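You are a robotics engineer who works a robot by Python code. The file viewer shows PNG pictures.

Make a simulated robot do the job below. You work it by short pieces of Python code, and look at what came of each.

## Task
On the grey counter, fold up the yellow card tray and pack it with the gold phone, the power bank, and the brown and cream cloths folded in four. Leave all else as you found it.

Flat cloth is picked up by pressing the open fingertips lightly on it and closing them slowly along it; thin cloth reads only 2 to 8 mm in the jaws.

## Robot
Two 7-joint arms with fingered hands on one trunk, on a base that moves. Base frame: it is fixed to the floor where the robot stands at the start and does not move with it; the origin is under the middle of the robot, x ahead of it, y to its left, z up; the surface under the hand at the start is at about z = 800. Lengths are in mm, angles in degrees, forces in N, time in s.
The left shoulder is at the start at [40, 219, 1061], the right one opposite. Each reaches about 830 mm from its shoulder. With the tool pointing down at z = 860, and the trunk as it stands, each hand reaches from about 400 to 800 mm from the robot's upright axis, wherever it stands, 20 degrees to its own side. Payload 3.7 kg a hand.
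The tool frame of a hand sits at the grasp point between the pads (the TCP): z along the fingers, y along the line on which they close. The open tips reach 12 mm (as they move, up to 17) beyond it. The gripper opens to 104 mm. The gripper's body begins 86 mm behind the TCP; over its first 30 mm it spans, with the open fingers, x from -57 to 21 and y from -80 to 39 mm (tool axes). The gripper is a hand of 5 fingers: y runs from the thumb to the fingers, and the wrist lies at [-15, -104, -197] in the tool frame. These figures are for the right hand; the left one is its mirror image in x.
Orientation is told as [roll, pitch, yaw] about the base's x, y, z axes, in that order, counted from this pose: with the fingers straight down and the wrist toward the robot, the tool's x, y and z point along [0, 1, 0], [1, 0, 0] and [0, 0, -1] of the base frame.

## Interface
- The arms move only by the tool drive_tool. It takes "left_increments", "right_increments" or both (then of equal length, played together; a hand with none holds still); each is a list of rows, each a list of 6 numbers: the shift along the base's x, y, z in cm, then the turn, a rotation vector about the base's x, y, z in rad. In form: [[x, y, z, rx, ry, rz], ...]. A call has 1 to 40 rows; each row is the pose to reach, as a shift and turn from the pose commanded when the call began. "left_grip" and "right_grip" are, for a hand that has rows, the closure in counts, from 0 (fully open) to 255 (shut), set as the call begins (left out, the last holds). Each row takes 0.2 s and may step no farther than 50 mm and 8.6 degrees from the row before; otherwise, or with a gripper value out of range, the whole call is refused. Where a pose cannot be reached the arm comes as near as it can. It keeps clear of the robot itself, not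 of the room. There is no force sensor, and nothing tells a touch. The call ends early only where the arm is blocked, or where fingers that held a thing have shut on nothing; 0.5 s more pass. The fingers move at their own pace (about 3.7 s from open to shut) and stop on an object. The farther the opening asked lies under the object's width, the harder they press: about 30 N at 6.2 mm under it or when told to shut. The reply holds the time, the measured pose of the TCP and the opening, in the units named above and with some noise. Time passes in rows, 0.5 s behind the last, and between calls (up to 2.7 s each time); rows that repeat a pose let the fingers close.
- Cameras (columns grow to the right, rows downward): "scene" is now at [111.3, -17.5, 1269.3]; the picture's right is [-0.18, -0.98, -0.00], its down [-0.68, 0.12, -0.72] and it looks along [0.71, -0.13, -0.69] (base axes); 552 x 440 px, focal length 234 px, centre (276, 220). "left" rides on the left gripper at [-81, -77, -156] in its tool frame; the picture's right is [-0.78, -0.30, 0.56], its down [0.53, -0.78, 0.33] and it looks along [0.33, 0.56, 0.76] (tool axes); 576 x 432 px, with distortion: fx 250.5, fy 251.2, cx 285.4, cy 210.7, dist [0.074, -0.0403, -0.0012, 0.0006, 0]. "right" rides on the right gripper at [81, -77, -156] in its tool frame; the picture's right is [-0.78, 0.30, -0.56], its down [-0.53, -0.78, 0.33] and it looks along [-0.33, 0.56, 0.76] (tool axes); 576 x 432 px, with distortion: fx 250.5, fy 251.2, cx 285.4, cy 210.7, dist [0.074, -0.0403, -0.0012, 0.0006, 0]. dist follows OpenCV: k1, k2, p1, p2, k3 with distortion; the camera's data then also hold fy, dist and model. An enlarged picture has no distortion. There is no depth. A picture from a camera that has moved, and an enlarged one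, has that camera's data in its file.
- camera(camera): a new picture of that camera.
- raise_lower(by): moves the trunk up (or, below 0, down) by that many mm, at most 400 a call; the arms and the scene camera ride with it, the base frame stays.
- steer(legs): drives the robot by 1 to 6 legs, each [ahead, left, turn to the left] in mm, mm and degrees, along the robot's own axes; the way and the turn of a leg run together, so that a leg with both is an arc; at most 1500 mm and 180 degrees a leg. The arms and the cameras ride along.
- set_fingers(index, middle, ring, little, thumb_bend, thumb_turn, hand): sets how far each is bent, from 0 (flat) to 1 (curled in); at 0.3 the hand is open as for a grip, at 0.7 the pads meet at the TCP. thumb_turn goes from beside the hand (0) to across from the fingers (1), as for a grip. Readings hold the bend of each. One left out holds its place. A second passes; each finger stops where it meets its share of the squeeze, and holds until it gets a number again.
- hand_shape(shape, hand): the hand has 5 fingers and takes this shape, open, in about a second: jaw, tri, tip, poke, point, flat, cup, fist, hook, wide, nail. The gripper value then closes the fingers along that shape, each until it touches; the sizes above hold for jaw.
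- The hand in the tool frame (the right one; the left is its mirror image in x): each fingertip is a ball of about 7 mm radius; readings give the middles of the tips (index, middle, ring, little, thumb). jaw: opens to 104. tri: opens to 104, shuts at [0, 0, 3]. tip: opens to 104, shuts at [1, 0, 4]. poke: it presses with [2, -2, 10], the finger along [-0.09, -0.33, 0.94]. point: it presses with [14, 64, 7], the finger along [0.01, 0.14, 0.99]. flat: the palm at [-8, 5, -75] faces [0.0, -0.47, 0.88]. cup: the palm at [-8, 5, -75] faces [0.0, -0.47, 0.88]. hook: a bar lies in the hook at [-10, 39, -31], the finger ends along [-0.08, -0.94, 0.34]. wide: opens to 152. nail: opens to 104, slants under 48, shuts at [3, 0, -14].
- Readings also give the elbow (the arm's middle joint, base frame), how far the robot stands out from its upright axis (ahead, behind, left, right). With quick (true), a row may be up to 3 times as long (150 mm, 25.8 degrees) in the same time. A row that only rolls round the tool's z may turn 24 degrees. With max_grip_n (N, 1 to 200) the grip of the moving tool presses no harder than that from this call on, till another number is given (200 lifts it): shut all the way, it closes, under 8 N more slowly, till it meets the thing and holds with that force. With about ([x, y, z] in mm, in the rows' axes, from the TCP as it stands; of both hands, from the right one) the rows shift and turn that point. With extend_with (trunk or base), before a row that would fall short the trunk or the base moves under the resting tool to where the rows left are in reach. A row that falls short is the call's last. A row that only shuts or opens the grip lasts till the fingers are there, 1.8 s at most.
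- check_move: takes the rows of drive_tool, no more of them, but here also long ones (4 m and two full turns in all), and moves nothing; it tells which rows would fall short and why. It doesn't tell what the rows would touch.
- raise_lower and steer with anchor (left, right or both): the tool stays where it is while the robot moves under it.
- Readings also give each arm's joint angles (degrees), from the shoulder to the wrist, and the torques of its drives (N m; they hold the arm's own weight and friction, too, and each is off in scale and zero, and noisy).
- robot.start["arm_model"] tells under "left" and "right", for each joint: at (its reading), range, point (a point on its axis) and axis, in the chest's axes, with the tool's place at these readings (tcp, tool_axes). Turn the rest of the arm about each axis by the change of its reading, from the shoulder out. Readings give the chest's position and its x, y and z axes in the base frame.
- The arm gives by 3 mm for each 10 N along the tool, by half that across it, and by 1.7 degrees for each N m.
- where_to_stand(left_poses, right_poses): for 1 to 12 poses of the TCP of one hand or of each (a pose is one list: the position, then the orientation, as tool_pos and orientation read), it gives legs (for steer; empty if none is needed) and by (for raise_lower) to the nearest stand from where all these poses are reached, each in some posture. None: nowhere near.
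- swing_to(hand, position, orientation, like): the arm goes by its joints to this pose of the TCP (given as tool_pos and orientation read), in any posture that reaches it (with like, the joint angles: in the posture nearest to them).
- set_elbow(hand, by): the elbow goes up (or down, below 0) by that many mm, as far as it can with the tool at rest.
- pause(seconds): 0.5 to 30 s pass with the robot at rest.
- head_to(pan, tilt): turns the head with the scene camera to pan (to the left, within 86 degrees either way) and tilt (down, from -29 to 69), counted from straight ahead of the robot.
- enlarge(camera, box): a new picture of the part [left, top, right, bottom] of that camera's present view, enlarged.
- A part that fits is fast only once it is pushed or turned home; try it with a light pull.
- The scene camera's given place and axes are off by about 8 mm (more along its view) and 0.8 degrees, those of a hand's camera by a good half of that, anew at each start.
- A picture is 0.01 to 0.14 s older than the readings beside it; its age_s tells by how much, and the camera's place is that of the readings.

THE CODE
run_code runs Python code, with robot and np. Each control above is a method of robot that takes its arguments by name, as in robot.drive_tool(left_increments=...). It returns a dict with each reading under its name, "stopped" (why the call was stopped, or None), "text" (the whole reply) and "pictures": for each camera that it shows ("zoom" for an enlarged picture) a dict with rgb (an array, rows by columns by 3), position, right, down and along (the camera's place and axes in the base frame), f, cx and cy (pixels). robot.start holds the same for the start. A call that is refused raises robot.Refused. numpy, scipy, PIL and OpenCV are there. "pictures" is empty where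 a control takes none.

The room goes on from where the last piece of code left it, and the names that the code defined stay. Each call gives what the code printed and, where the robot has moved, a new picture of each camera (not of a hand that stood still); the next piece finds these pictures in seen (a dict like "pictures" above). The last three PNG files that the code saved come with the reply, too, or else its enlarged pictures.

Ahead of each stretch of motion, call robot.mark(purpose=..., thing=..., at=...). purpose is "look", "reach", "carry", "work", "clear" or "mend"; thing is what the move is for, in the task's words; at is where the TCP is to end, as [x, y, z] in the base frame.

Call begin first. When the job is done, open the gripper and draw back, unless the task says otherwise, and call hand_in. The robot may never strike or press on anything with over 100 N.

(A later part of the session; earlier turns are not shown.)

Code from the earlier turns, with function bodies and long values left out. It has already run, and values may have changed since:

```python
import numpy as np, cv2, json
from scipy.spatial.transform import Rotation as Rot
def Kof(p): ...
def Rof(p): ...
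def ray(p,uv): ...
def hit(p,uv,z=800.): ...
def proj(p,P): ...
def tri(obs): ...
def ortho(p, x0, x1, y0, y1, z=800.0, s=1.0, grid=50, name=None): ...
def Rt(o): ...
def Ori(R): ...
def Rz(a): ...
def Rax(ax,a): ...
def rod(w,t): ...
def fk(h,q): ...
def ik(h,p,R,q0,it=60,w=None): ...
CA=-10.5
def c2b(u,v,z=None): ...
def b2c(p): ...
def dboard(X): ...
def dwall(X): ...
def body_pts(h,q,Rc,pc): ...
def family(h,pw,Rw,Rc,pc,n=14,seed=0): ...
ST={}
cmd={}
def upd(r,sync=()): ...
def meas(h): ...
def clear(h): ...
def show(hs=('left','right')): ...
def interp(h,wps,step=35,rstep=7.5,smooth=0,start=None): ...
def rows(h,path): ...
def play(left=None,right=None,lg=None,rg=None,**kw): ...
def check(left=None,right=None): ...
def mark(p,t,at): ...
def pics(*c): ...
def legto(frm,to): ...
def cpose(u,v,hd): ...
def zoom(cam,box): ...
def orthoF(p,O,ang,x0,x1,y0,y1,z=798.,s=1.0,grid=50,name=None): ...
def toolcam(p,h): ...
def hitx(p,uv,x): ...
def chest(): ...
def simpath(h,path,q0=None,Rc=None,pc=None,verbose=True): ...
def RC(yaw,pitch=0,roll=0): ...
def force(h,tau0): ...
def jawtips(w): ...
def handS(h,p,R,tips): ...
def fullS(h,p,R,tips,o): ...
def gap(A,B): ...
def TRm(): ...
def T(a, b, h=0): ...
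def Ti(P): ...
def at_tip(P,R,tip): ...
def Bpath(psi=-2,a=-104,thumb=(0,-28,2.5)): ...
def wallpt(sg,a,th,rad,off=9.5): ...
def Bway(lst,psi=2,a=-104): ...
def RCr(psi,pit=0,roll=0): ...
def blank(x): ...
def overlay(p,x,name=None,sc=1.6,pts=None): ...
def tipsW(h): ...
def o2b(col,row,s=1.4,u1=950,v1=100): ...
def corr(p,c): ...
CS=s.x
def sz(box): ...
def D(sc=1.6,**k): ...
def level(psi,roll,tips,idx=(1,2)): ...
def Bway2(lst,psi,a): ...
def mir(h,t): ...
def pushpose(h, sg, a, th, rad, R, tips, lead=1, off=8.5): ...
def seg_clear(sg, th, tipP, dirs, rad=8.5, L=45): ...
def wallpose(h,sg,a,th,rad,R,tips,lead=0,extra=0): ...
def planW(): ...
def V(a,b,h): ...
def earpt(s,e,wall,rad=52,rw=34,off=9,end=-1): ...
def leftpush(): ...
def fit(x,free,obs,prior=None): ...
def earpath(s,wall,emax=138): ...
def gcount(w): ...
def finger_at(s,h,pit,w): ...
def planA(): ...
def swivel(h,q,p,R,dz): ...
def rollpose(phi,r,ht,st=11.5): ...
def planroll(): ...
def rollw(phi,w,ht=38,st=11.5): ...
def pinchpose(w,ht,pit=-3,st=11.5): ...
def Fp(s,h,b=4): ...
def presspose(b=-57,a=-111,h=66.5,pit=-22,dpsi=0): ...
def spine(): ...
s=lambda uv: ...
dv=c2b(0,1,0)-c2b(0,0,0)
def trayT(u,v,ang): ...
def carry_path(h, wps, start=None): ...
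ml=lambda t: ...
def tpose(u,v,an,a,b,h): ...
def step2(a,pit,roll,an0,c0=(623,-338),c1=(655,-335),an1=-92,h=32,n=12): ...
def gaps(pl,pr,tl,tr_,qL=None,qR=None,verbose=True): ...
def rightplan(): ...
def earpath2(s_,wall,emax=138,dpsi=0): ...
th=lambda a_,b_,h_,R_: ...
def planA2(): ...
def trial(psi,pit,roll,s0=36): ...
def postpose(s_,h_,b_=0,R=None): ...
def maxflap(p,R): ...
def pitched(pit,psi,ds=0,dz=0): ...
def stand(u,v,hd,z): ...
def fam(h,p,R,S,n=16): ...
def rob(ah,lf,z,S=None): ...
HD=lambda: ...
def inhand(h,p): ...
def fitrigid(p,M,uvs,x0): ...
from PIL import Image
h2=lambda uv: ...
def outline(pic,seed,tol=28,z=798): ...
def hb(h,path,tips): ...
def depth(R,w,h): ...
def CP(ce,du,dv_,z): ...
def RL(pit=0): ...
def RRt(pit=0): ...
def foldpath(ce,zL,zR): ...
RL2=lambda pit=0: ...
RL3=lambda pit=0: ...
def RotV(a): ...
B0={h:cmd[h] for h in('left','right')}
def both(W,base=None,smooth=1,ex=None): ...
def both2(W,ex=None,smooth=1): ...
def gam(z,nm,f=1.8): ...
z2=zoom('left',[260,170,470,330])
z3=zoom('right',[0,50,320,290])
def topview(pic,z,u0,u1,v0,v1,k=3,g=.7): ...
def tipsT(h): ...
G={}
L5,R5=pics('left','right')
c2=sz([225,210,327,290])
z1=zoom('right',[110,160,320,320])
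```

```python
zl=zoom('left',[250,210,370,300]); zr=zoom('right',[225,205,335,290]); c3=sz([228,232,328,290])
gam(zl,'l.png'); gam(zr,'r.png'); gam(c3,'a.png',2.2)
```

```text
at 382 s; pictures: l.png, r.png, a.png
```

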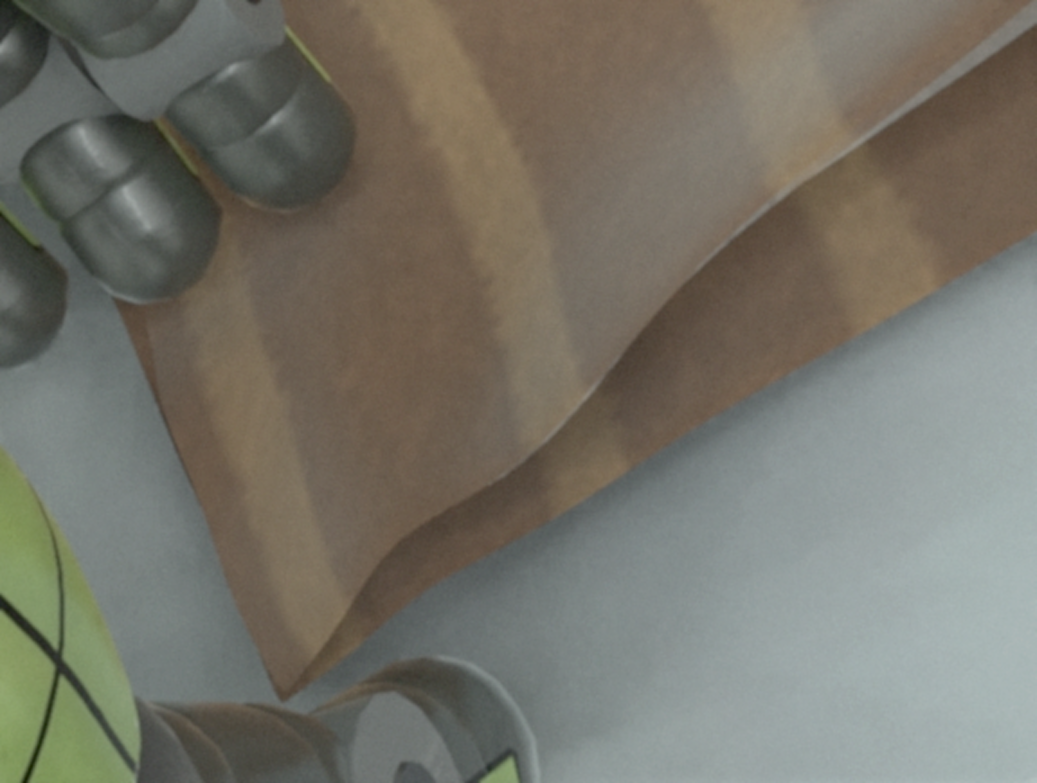

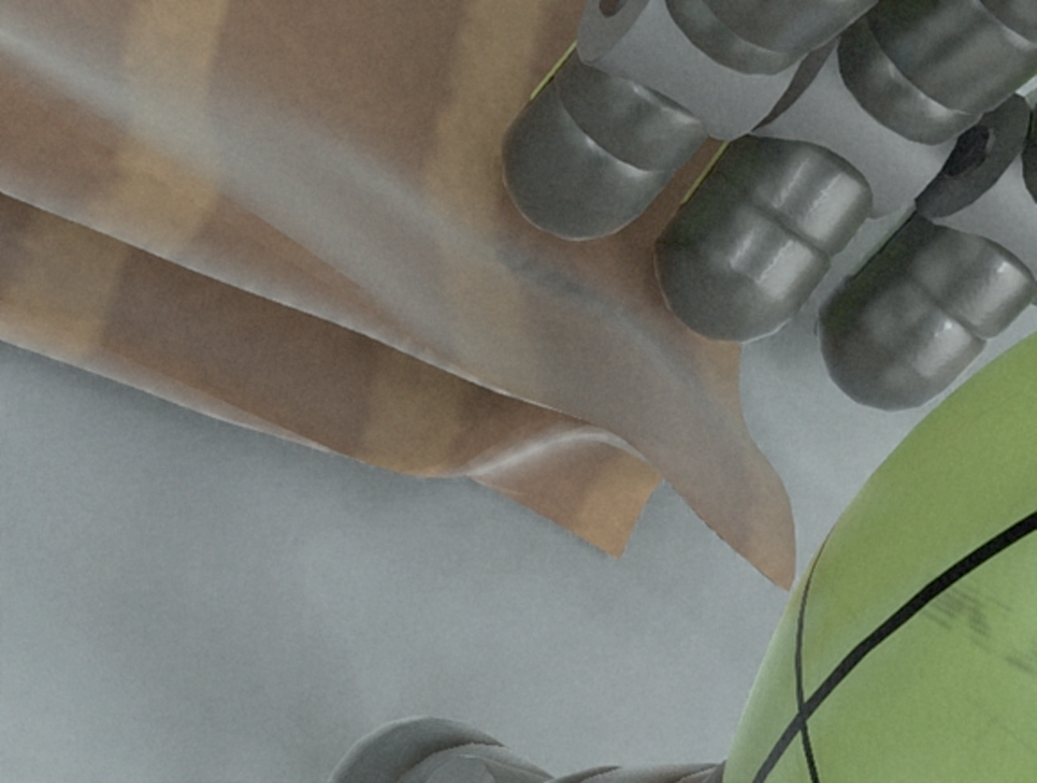

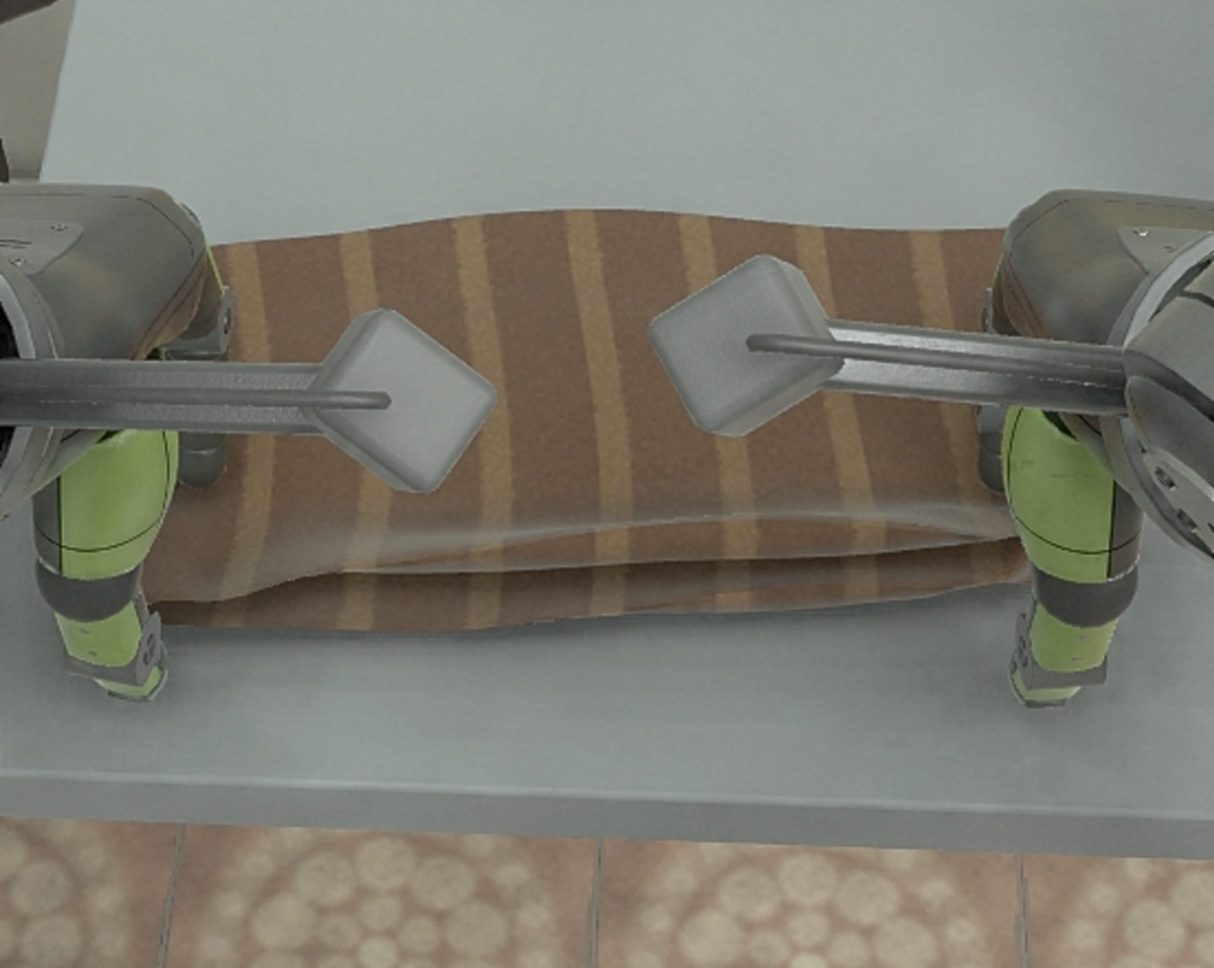

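```python
SB=list(ST['robot x, y, heading'])
def R2(psi,pit=0): return Rot.from_rotvec(c2b(-np.sin(np.radians(psi)),np.cos(np.radians(psi)),0)*np.radians(pit)).as_matrix()@RCr(psi,-1,-2.5)
print(depth(R2(-87.5),50,'left'),depth(R2(-87.5),0,'left'))
p0,R0=cmd['left']; p1,R1=cmd['right']
aL=interp('left',[(p0+[0,0,30],R0,1),(c2b(335,450,880),R2(-40),5),(c2b(352,380,850),R2(-87.5),7)],smooth=2)
park=(rob(290,-290,835),RC(-5,-20))
aR=interp('right',[(p1+c2b(-5,3,35),R1,1),(c2b(240,255,870),RC(-4,-8),3),(park[0],park[1],6)],smooth=2)
qL,qR=gaps(aL,aR,ml(jawtips(50)),jawtips(50)); print('hand-board',hb('right',aR,jawtips(50)),hb('left',aL,ml(jawtips(50))))
print(robot.check_move(left_increments=rows('left',aL),right_increments=rows('right',aR+[aR[-1]]*(len(aL)-len(aR))))['text'][:100])
for Fs in [(70,300,-40),(65,280,-45),(70,330,-35)]:
    S=stand(*Fs,1211); SF=cpose(*Fs)
    hov=(c2b(686,-10,1010),R2(-90,-10))
    rel=Rz(-SF[2])@(hov[0]-np.array([SF[0],SF[1],0])); Rrel=Rz(-SF[2])@hov[1]
    carry=(rob(*rel),Rz(SB[2])@Rrel); print(Fs,'carry rel',rel.round(),b2c(carry[0]).round())
    lift=interp('left',[(c2b(352,380,940),R2(-87.5)),carry],start=(c2b(352,380,812),R2(-87.5)))
    o=simpath('left',lift,q0=qL)
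    lay=interp('left',[(c2b(686,-50,925),R2(-90,-15)),(c2b(686,95,835),R2(-90,-22)),(c2b(686,95,950),R2(-90,-10))],start=hov)
    o2=simpath('left',lay,q0=o[-1][0],Rc=S[0],pc=S[1]); print(np.array([x[0] for x in o2])[[0,2,4,7]].round())
```

```text
[  3.2   3.6   0.8 -10.4   4.4] [  3.6   4.1   1.3 -10.    3.9]
left end q [  77.5   16.8 -100.5   69.5  115.6  -56.9  -58.6] elbow c [ 228.9  678.3 1140.8] min board 145 wall 446 err 0.1
right end q [-28.2  62.8 -27.7 141.9 -22.5 -72.3  89.8] elbow c [-136.8 -107.6 1068.6] min board 38 wall 567 err 7.3
gaps [-6, 2, 3, 12, 29, 66, 107, 148, 185, 221, 256, 255, 253, 251, 249]
hand-board 17.593807668223874 130.8146805702076
every row is in reach
left fingertips at the last pose, as now bent (base frame): [[399.0, 289.0, 84
(70, 300, -40) carry rel [ 671.  158. 1010.] [ 558.  541. 1010.]
left end q [ 88.3  17.1 -88.6  23.7 127.5 -70.4 -64.3] elbow c [ 236.6  679.3 1202.1] min board 145 wall 296 err 0.1
left end q [ 80.4  40.8 -86.9  55.  124.2 -61.4 -61.5] elbow c [ 555.5  431.  1170.7] min board 41 wall 108 err 107.8
[[ 85.   9. -87.   7. 129. -72. -73.]
 [ 80.  -0. -81.   4. 131. -70. -86.]
 [ 73.  21. -81.  25. 131. -60. -80.]
 [ 62.  37. -76.  43. 135. -55. -88.]]
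(65, 280, -45) carry rel [ 644.  234. 1010.] [ 531.  617. 1010.]
left end q [ 88.5  34.5 -90.2  44.3 126.5 -65.  -57.5] elbow c [ 201.2  768.6 1203.8] min board 145 wall 325 err 0.1
left end q [ 79.9  53.  -87.8  63.8 125.4 -59.5 -60.9] elbow c [ 562.2  435.5 1176.3] min board 80 wall 108 err 0.1
[[ 85.  31. -89.  39. 128. -63. -62.]
 [ 78.  22. -85.  24. 131. -62. -74.]
 [ 71.  37. -83.  44. 133. -54. -75.]
 [ 59.  49. -77.  52. 140. -52. -89.]]
(70, 330, -35) carry rel [ 700.   75. 1010.] [ 586.  457. 1010.]
left end q [ 88.4  10.4 -90.7  25.7 128.9 -64.9 -62.1] elbow c [ 242.7  642.8 1201.9] min board 145 wall 298 err 31.9
left end q [  44.3  -21.   -96.5    4.   162.  -113.  -169.8] elbow c [ 315.6  265.1 1003.4] min board -43 wall 182 err 764.0
[[  86.  -12.  -86.    4.  133.  -85.  -88.]
 [  77.    7.  -79.   32.  125.  -61.  -75.]
 [  84.  -21.  -74.    4.  129. -106. -131.]
 [  75.  -21.  -82.    4.  149. -113. -170.]]
at 382 s; pictures: scene
```

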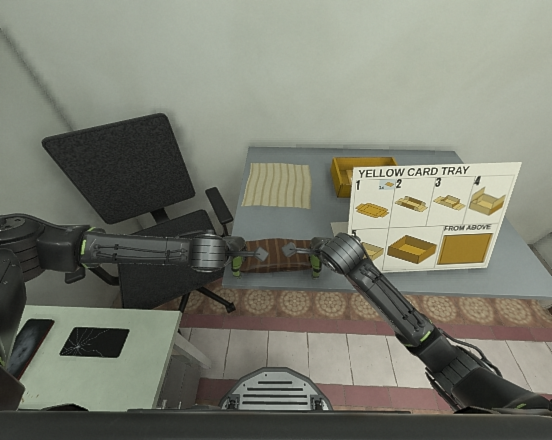

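```python
aL=interp('left',[(p0+[0,0,30],R0,1),(c2b(332,470,875),R2(-32),4),(c2b(352,380,845),R2(-87.5),8)],smooth=2)
park=(rob(300,-330,822),RC(-5,-10))
aR=interp('right',[(p1+c2b(-5,-3,35),R1,1),(c2b(225,235,870),RC(-4,-5),3),(park[0],park[1],6)],smooth=2)
qL,qR=gaps(aL,aR,ml(jawtips(50)),jawtips(50)); print('hand-board',hb('right',aR,jawtips(42)),hb('left',aL,ml(jawtips(50))))
print([b2c(x[0]).round().tolist() for x in aR])
t=robot.check_move(left_increments=rows('left',aL),right_increments=rows('right',aR+[aR[-1]]*(len(aL)-len(aR))))['text']; print(t[:100])
if t.startswith('every'):
    mark('reach','brown cloth',aL[-1][0])
    r=play(aL,aR,lg=gcount(50),rg=gcount(60)); show()
    c2=sz([225,210,327,290]); L5=pics('left')[0]
    Image.fromarray(np.vstack([topview(p_,z,260,440,220,535) for p_,z in((c2,800),(L5,802))])).save('a.png')
```

```text
left end q [  77.2   16.6 -101.    68.9  115.9  -56.4  -59.2] elbow c [ 228.7  676.9 1139. ] min board 145 wall 446 err 0.0
right end q [-32.   63.8 -11.1 137.1   0.5 -66.9  77.1] elbow c [-139.4 -112.6 1079.8] min board 37 wall 568 err 0.1
gaps [-2, 11, 19, 34, 57, 96, 137, 174, 208, 242, 265, 260, 256, 252, 250]
hand-board 15.244854725925222 131.0625192890362
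[[303.0, 270.0, 831.0], [293.0, 265.0, 845.0], [275.0, 257.0, 855.0], [252.0, 245.0, 862.0], [232.0, 228.0, 864.0], [219.0, 204.0, 861.0], [211.0, 175.0, 854.0], [204.0, 145.0, 846.0], [197.0, 116.0, 838.0], [189.0, 86.0, 830.0], [182.0, 56.0, 822.0]]
every row is in reach
left fingertips at the last pose, as now bent (base frame): [[399.0, 289.0, 83
t 385.9 stopped None base [-42.0, 403.0, -11.0] chest z 1211.0
left pos [416.1 311.  844.7] c [352.5 381.6 844.7] ori [-5.7, 4.5, -112.4] err [ 0.7  1.5 -0.3] w 49.7 jaw
    q [76.8, 17.3, -99.9, 69.6, 114.7, -56.9, -58.8] elbow c [ 227.1  679.8 1138.1] clear board 147 wall 447
right pos [188.9  23.  822.3] c [181.5  57.  822.3] ori [-1.1, -3.6, -29.8] err [-0.6  1.2  0.3] w 58.9 jaw
    q [-31.1, 64.8, -12.7, 137.8, 0.0, -68.0, 78.6] elbow c [-135.2 -115.8 1082.9] clear board 143 wall 709
at 386 s; pictures: scene, right, left, a.png
```

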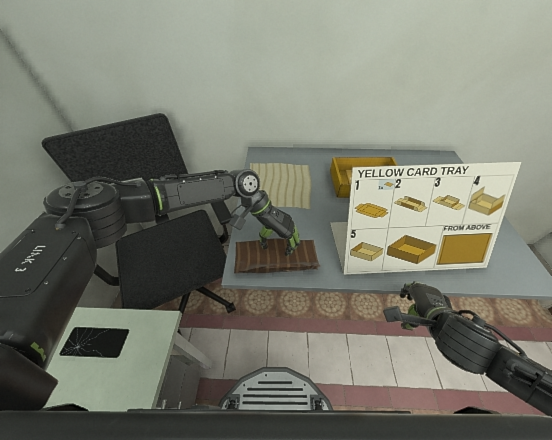

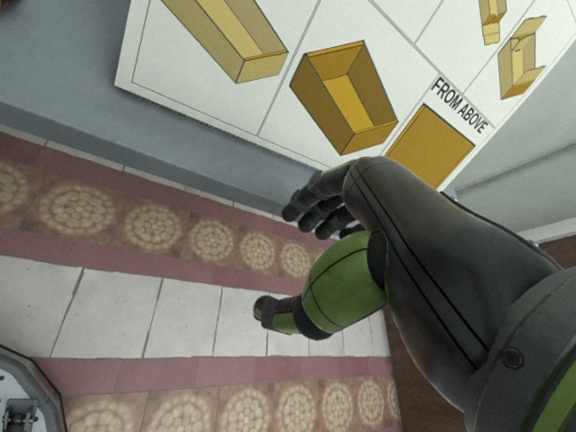

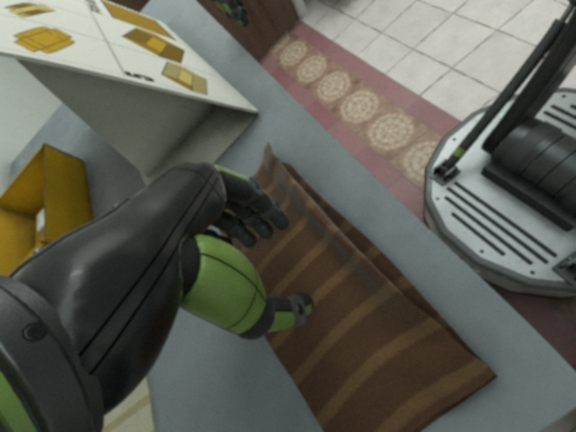

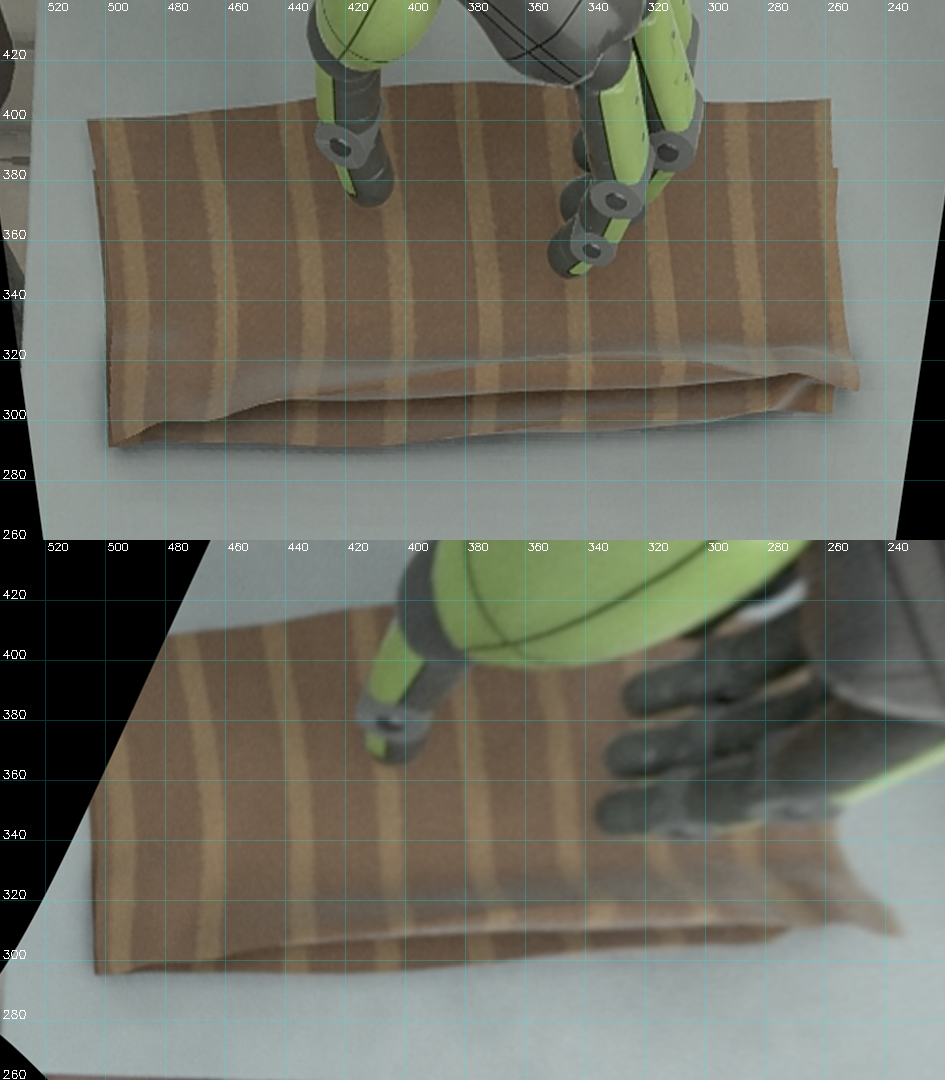

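```python
R0=np.array([[0,1,0],[1,0,0],[0,0,-1.]])
print(np.degrees(Rot.from_matrix(Rt(ST['left_orientation'])@cmd['left'][1].T).as_rotvec()).round(1),np.degrees(Rot.from_matrix(Rt(ST['right_orientation'])@cmd['right'][1].T).as_rotvec()).round(1))
import types
used=set()
for n,f in list(globals().items()):
    if isinstance(f,types.FunctionType) and n in ['upd','play','check','mark','pics','zoom','sz','hit','proj','tri','overlay','RC','RCr','Rt','rows','corr','ray','Rof','fk','ik','chest','body_pts','dboard','dwall','handS','gap','gaps','fullS','simpath','stand','cpose','rob','legto','force','meas','show','c2b','b2c','Rax','Rz','T','Ti','V','interp','tipsW','clear']:
        used|={x for x in f.__code__.co_names if x in globals() and not isinstance(globals()[x],(types.FunctionType,types.ModuleType,type))}
print(used)
```

```text
[ 0.1 -0.   0. ] [-0.   0.1 -0.1]
{'ARM', 'CA', 'CS', 'BBR', 'ST', 'robot', 'cmd', 'MCP', 'BTR', 'R0', 'c_', 'TR', 'BBL'}
at 386 s; pictures: none, as the robot has not moved
```

```python
pL=c2b(351,378,810.3); RP=R2(-87.8,-.3); print(depth(RP,50,'left'))
tauL=np.array(ST['left_joint torques'])
path=interp('left',[(pL+[0,0,12],RP,3),(pL,RP,2)])
mark('reach','brown cloth',pL)
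r=play(path,None); show(('left',)); print(ST['left_fingertips'],[b2c(x).round(1).tolist() for x in tipsW('left')],force('left',tauL).round(1))
c2=sz([225,210,327,290]); L5=pics('left')[0]
Image.fromarray(np.vstack([topview(p_,z,260,440,220,535) for p_,z in((c2,800),(L5,802))])).save('a.png')
```

```text
[  3.    3.4   0.7 -10.6   4.5]
t 387.4 stopped None base [-42.0, 403.0, -11.0] chest z 1211.2
left pos [414.6 308.5 812.7] c [351.4 378.9 812.7] ori [-2.4, -1.3, -98.2] err [0.6 0.8 2.4] w 50.4 jaw
    q [71.9, 23.3, -100.7, 77.3, 108.1, -39.8, -47.4] elbow c [ 210.9  711.2 1115.2] clear board 160 wall 481
[[-5.6, 32.3, 4.3], [11.0, 32.1, 4.3], [26.2, 32.1, 0.5], [42.9, 34.3, -11.9], [0.0, -34.2, 3.2]] [[347.0, 346.3, 809.4], [363.5, 347.1, 808.7], [378.9, 347.8, 811.8], [396.1, 346.6, 823.6], [349.9, 413.0, 808.7]] [-0.6  3.2  9.2]
at 387 s; pictures: scene, left, a.png
```

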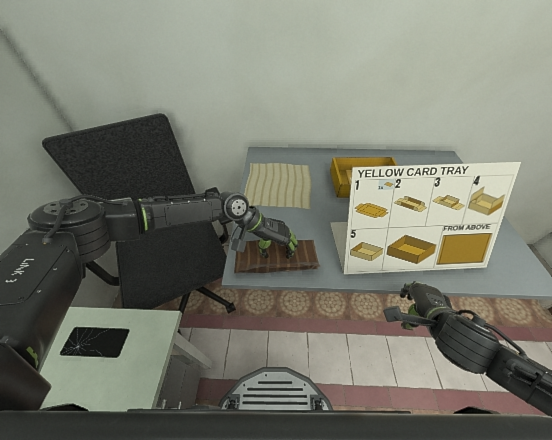

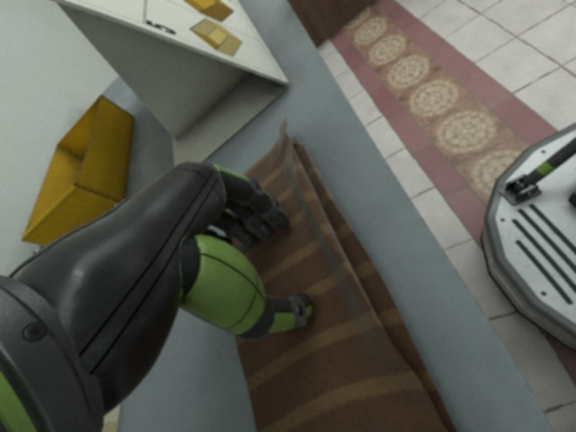

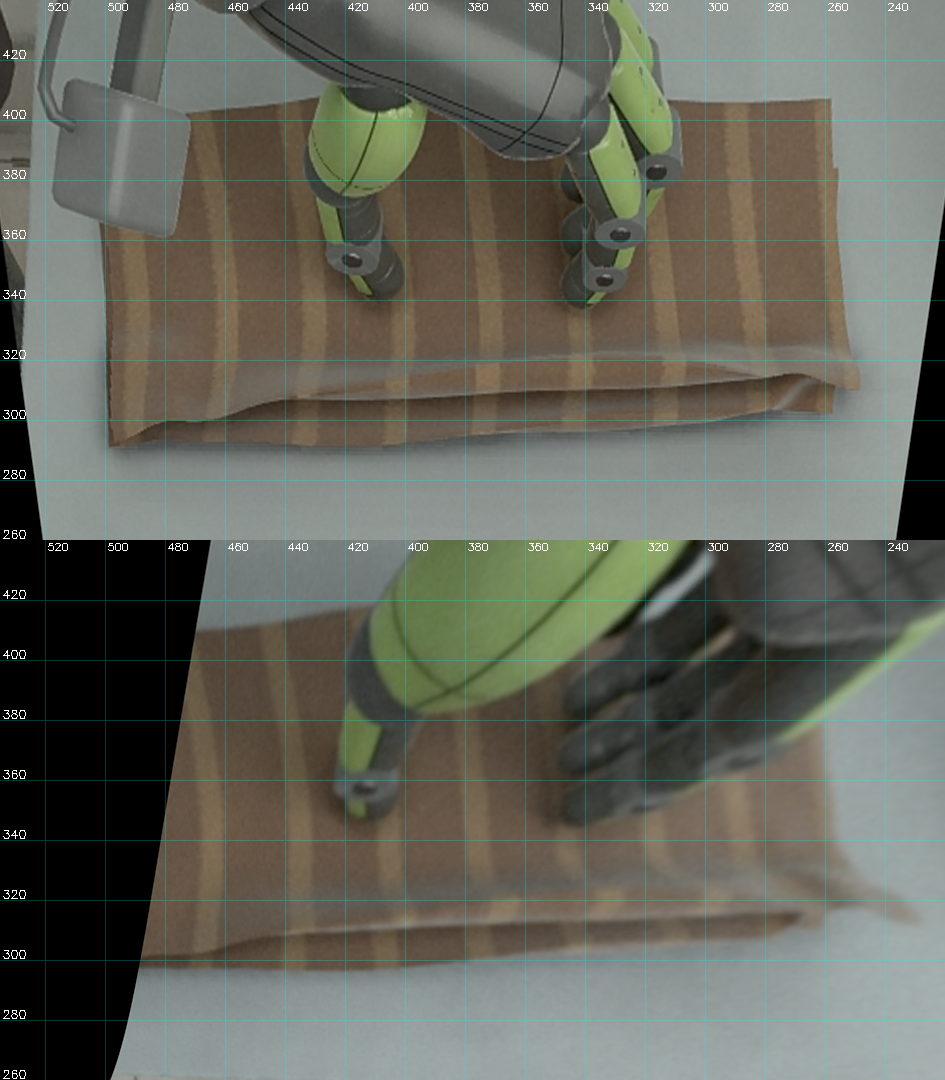

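```python
mark('work','brown cloth',pL)
r=play([(pL,R2(-87.8,-.8))]*10,None,lg=255,max_grip_n=15); show(('left',)); print(ST['left_fingertips'])
c2=sz([225,210,327,290]); L5=pics('left')[0]
Image.fromarray(np.vstack([topview(p_,z,260,440,220,535) for p_,z in((c2,800),(L5,802))])).save('a.png')
```

```text
t 389.9 stopped None base [-42.0, 403.0, -11.0] chest z 1211.1
left pos [414.9 308.6 812.9] c [351.7 379.  812.9] ori [-2.4, -1.7, -98.1] err [0.9 0.9 2.6] w 0.0 jaw
    q [71.7, 23.6, -100.4, 77.4, 108.2, -39.6, -47.8] elbow c [ 210.7  713.1 1113.8] clear board 161 wall 481
[[-5.8, 3.0, 4.1], [10.7, 1.0, 4.1], [27.5, -1.4, 0.9], [42.7, 2.2, -11.8], [0.6, -12.7, 2.8]]
at 390 s; pictures: scene, left, a.png
```

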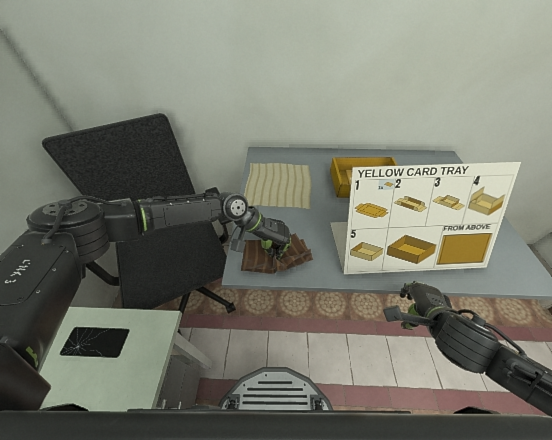

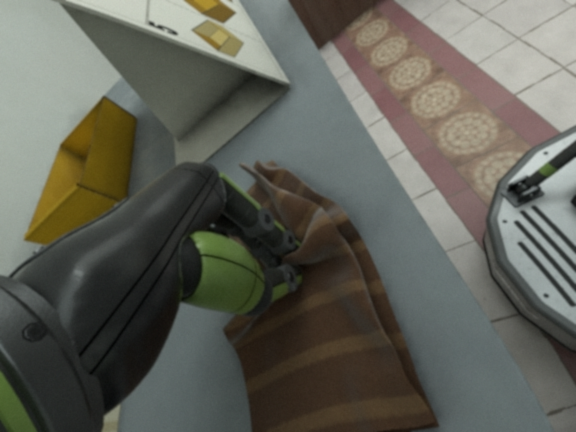

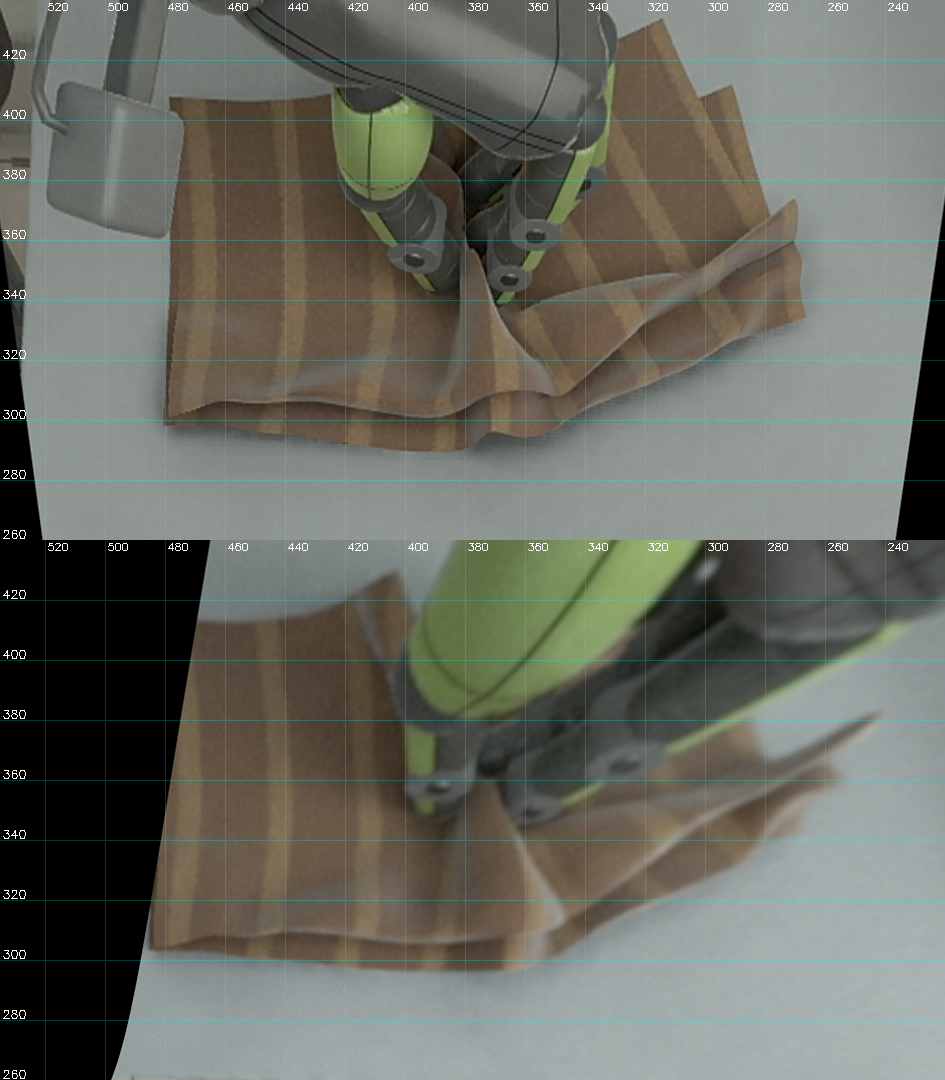

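```python
path=interp('left',[(pL+[0,0,25],RP,2),(pL+c2b(15,8,85),RP,3),(pL+c2b(45,22,140),R2(-87.8,-3),3)],smooth=1)
mark('carry','brown cloth',path[-1][0])
r=play(path,None); show(('left',)); print(ST['left_fingertips'])
c2=sz([225,180,327,280]); gam(c2,'a.png',2)
```

```text
t 393.2 stopped None base [-42.0, 403.0, -11.0] chest z 1211.4
left pos [462.5 323.  950.1] c [395.9 401.9 950.1] ori [-2.8, -4.0, -98.2] err [ 0.2  1.9 -0.2] w 0.0 jaw
    q [83.7, 27.9, -93.5, 78.0, 117.6, -53.3, -48.4] elbow c [ 215.6  734.5 1179. ] clear board 185 wall 437
[[-7.9, 2.5, 3.3], [11.3, 1.8, 5.3], [27.5, -1.4, 0.9], [42.7, 2.2, -11.8], [0.3, -12.1, 3.9]]
at 393 s; pictures: scene, left, a.png
```

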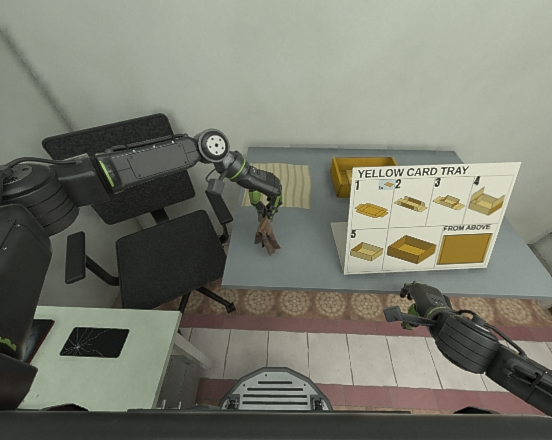

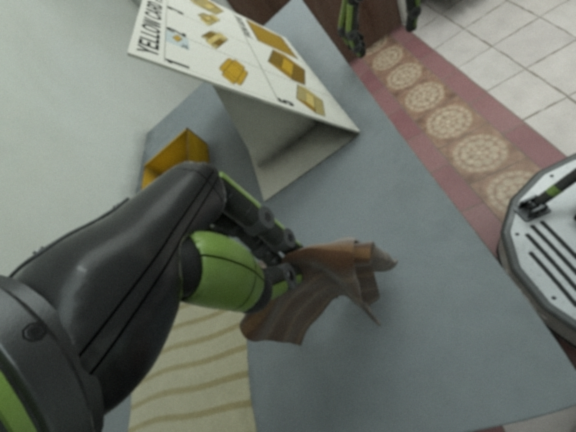

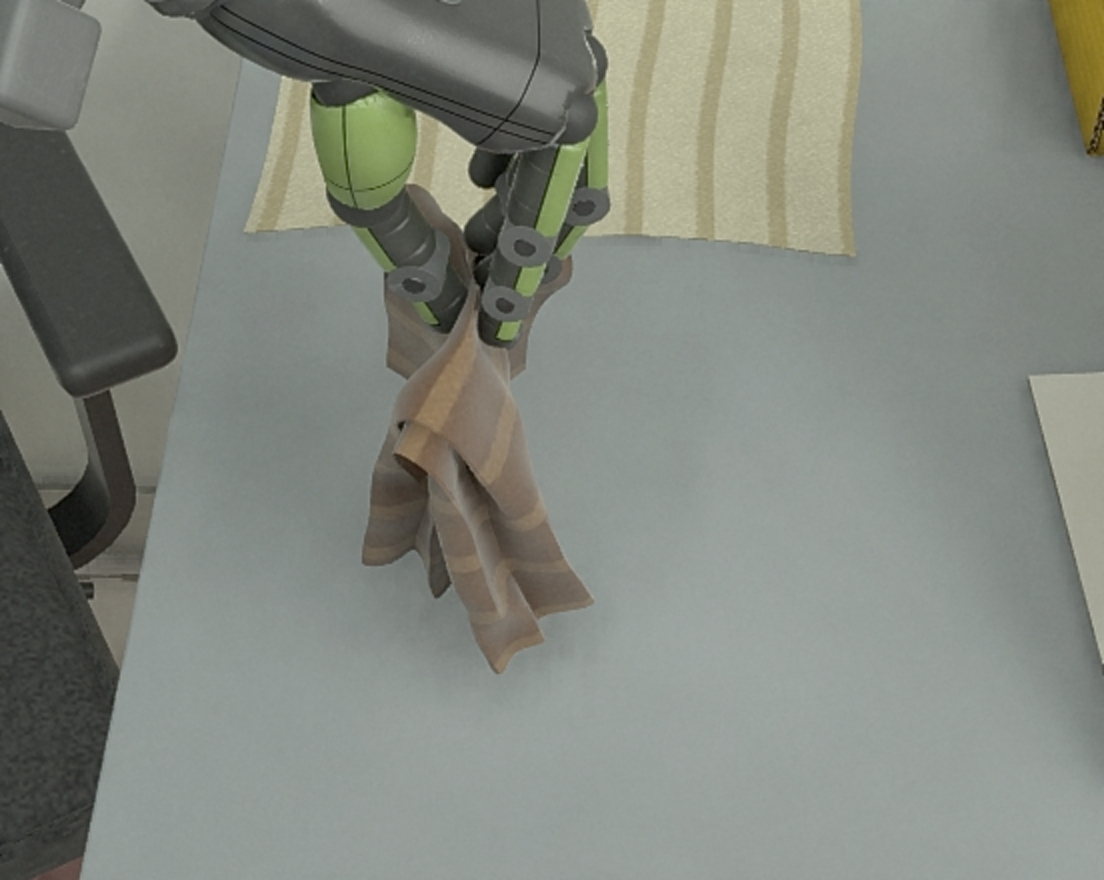

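```python
zl=zoom('left',[225,205,415,360]); gam(zl,'l.png'); c3=sz([245,200,295,262]); gam(c3,'a.png',2.2)
```

```text
at 394 s; pictures: l.png, a.png
```

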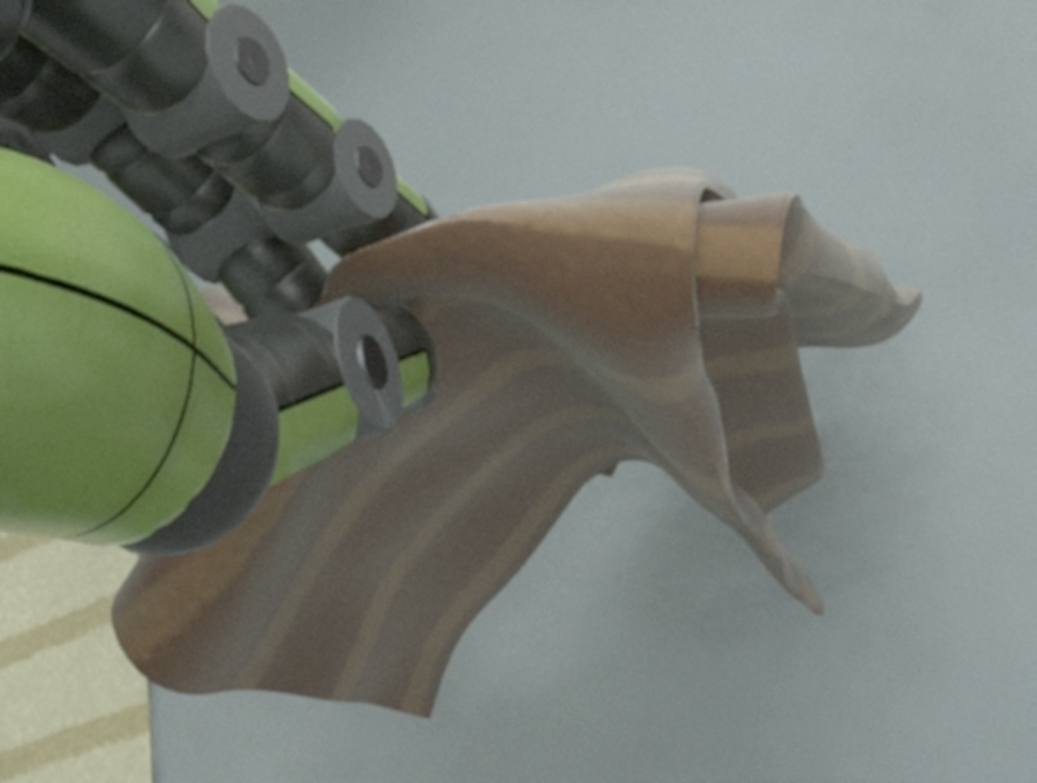

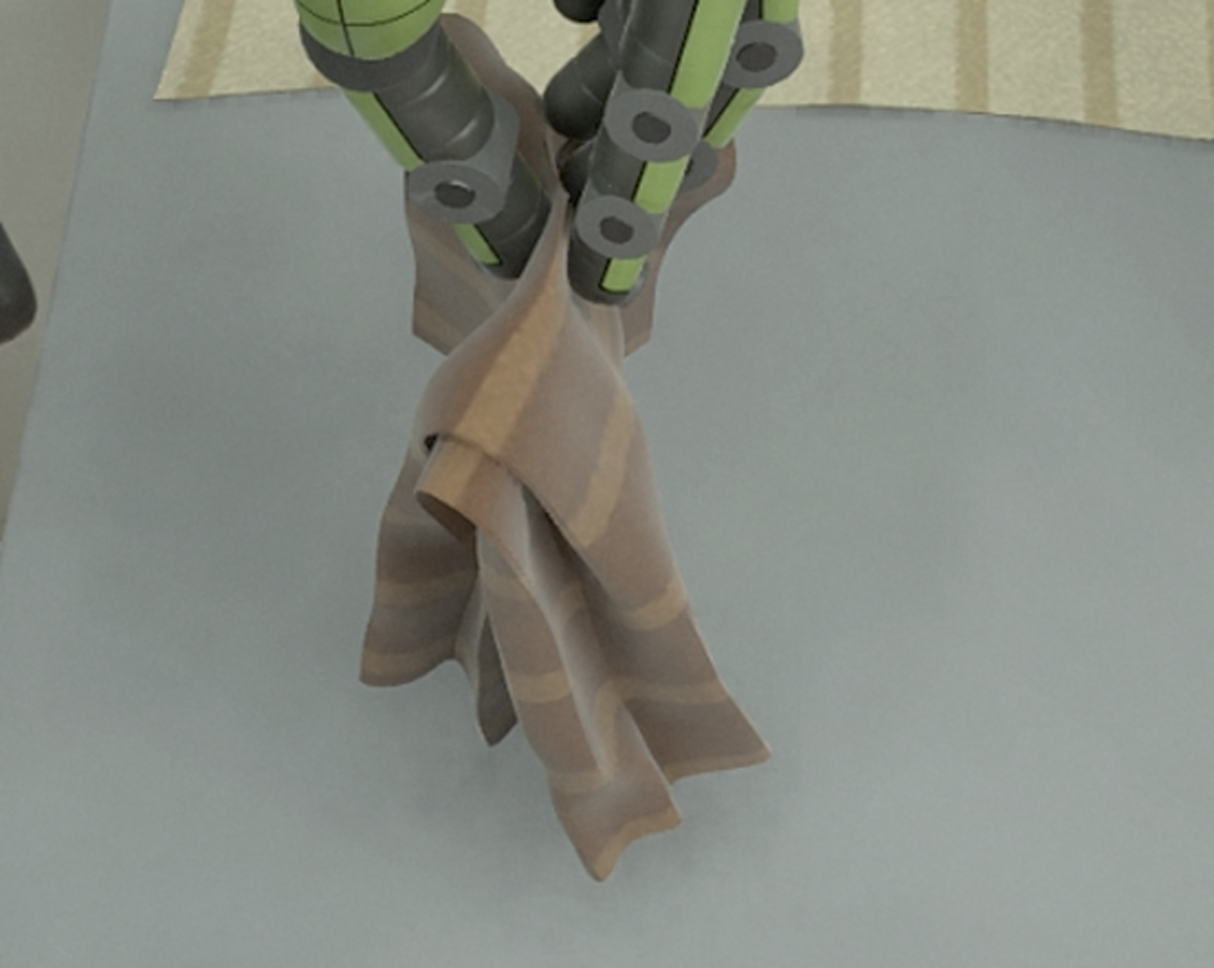

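```python
Fs=(62,278,-46); SF=cpose(*Fs); SB=list(ST['robot x, y, heading'])
def relpose(pose,S): return (Rz(-S[2])@(pose[0]-np.array([S[0],S[1],0])),Rz(-S[2])@pose[1])
def abspose(rel,S): return (Rz(S[2])@rel[0]+np.array([S[0],S[1],0]),Rz(S[2])@rel[1])
hov=(c2b(684,-25,1010),R2(-90,-10)); carry=abspose(relpose(hov,SF),SB); print(b2c(carry[0]))
cp=interp('left',[carry],step=30,rstep=6); o=simpath('left',cp); print(robot.check_move(left_increments=rows('left',cp))['text'][:60])
leg=legto(SB,SF); print(leg)
def arc(S,leg,t):
    th=np.radians(leg[2])*t
    V_=np.array([[np.sin(th),-(1-np.cos(th))],[1-np.cos(th),np.sin(th)]])/th if abs(th)>1e-6 else np.eye(2)
    d=Rz(S[2])[:2,:2]@V_@(np.array(leg[:2])*t); return [S[0]+d[0],S[1]+d[1],S[2]+leg[2]*t]
def simdrive(S,leg,qL,poseL,qR,poseR,hang=125):
    for t in np.linspace(0,1,9):
        St=arc(S,leg,t); Rc=Rz(St[2]); pc=np.array([St[0],St[1],ST['chest position'][2]]); o_=[]
        for h,q,po in(('left',qL,poseL),('right',qR,poseR)):
            X,rad,P=body_pts(h,q,Rc,pc); p,R=abspose(relpose(po,S),St); tp=jawtips(60) if h=='right' else ml(jawtips(0))
            Xh,rh=handS(h,p,R,tp); X=np.r_[X,Xh]; rad=np.r_[rad,rh]
            if h=='left' and hang: X=np.r_[X,[p-[0,0,hang/2],p-[0,0,hang]]]; rad=np.r_[rad,65,65]
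            o_+=[h,b2c(p).round().tolist(),round(np.min(dboard(X)-rad)),round(np.min(dwall(X)-rad))]
        print(b2c(np.r_[St[:2],0])[:2].round(),round(St[2]-CA),*o_)
simdrive(SB,leg,o[-1][0],carry,ST['right_joint angles'],cmd['right'])
Sx=corr(pics('scene')[0],CS)
for z in(850,950,1050): print('chair back',z,[b2c(hit(Sx,uv,z)[0]).round().tolist() for uv in [(163,115),(43,145)]])
```

```text
[ 537.3  619.9 1010. ]
left end q [ 87.2  43.9 -90.8  62.1 118.8 -46.1 -37.7] elbow c [ 170.8  810.3 1200.2] min board 208 wall 336 err 0.0
every row is in reach
left fingertips at the last pose, as n
[211.55812490610822, -32.70279241817826, -45.5]
[-115.  389.] 0 left [537.0, 620.0, 1010.0] 379 303 right [182.0, 56.0, 822.0] 81 678
[-89. 383.] -6 left [583.0, 548.0, 1010.0] 329 257 right [174.0, 23.0, 822.0] 91 687
[-63. 375.] -12 left [622.0, 473.0, 1010.0] 282 218 right [163.0, -10.0, 822.0] 105 700
[-39. 364.] -18 left [653.0, 394.0, 1010.0] 242 187 right [148.0, -41.0, 822.0] 123 716
[-15. 351.] -23 left [676.0, 312.0, 1010.0] 207 164 right [130.0, -71.0, 822.0] 144 736
[  7. 336.] -29 left [690.0, 229.0, 1010.0] 172 150 right [110.0, -98.0, 822.0] 168 759
[ 27. 318.] -35 left [697.0, 144.0, 1010.0] 157 143 right [86.0, -124.0, 822.0] 194 773
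[ 46. 299.] -40 left [694.0, 59.0, 1010.0] 158 139 right [61.0, -147.0, 822.0] 224 787
[ 62. 278.] -46 left [684.0, -25.0, 1010.0] 155 136 right [33.0, -167.0, 822.0] 255 802
chair back 850 [[1133.0, 939.0, 850.0], [871.0, 1372.0, 850.0]]
chair back 950 [[929.0, 840.0, 950.0], [713.0, 1196.0, 950.0]]
chair back 1050 [[724.0, 740.0, 1050.0], [555.0, 1020.0, 1050.0]]
at 394 s; pictures: scene
```

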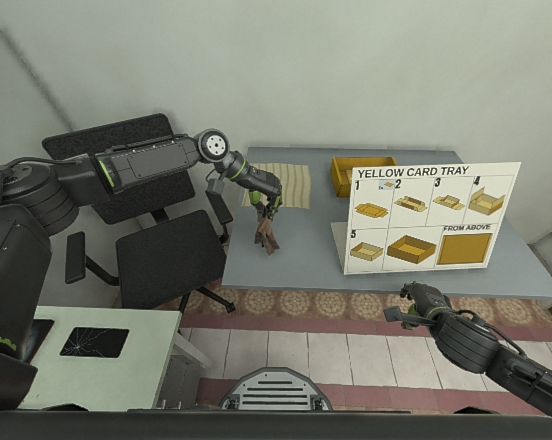

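```python
mark('carry','brown cloth',hov[0])
r=play(cp,None)
r=upd(robot.steer(legs=[leg]),('left','right')); show()
c2=sz([130,90,330,250]); gam(c2,'a.png',1.8)
```

```text
t 399.8 stopped None base [112.3, 261.0, -56.0] chest z 1211.9
left pos [ 675.5 -146.7 1009.7] c [ 690.9  -21.1 1009.7] ori [-2.5, -10.9, -100.1] err [0. 0. 0.] w 0.0 jaw
    q [86.7, 44.4, -89.6, 62.6, 117.8, -46.7, -37.4] elbow c [ 566.2  374.5 1199.1] clear board 160 wall 137
right pos [   8.6 -171.9  822.1] c [  39.8 -167.5  822.1] ori [-1.1, -3.6, -75.0] err [0. 0. 0.] w 58.9 jaw
    q [-31.0, 64.7, -12.8, 137.5, 0.0, -67.7, 78.5] elbow c [-306.4  -64.  1082.9] clear board 255 wall 797
at 400 s; pictures: scene, right, left, a.png
```

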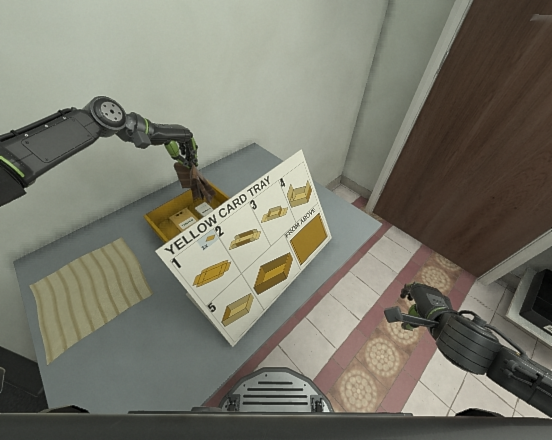

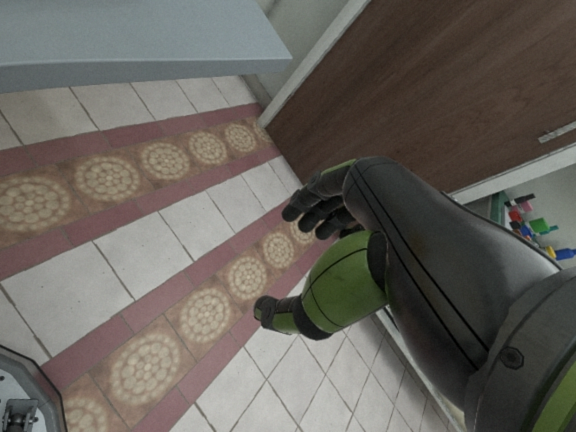

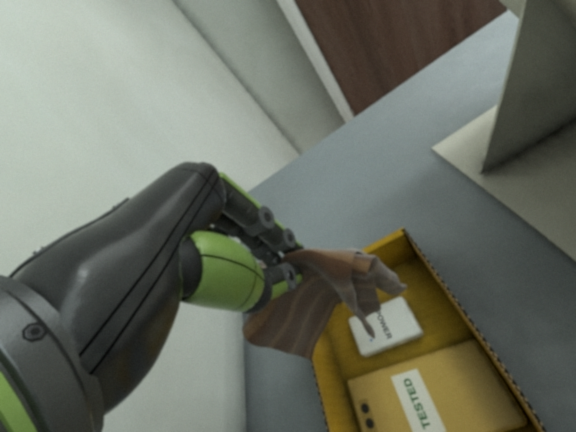

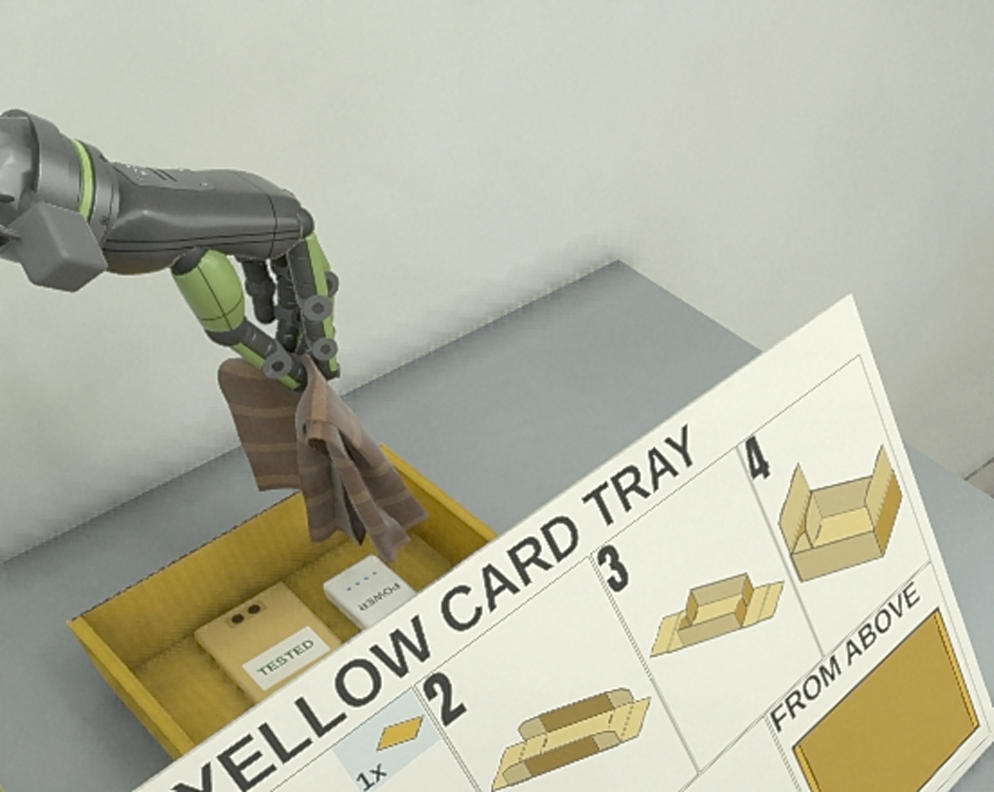

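```python
L5=pics('left')[0]; zl=zoom('left',[230,200,550,432]); c3=sz([135,140,245,245]); gam(zl,'l.png',1.8); gam(c3,'a.png',2.2)
s18=lambda uv:((np.array(uv)+.5)/1.8-.5); s22=lambda uv:((np.array(uv)+.5)/2.2-.5)
print('scene rim far-left, far-right',[b2c(hit(c2,s18(uv),863)[0]).round().tolist() for uv in [(67,620),(385,445)]])
print('left cam rim near-right, near wall',[b2c(hit(L5,uv,866)[0]).round().tolist() for uv in [(404,229),(543,428),(313,365),(326,428)]])
print(zl['rgb'].shape,c3['rgb'].shape)
```

```text
scene rim far-left, far-right [[757.0, 155.0, 863.0], [753.0, -83.0, 863.0]]
left cam rim near-right, near wall [[606.0, -81.0, 866.0], [603.0, 102.0, 866.0], [763.0, 14.0, 866.0], [765.0, 66.0, 866.0]]
(435, 576, 3) (440, 552, 3)
at 400 s; pictures: l.png, a.png
```

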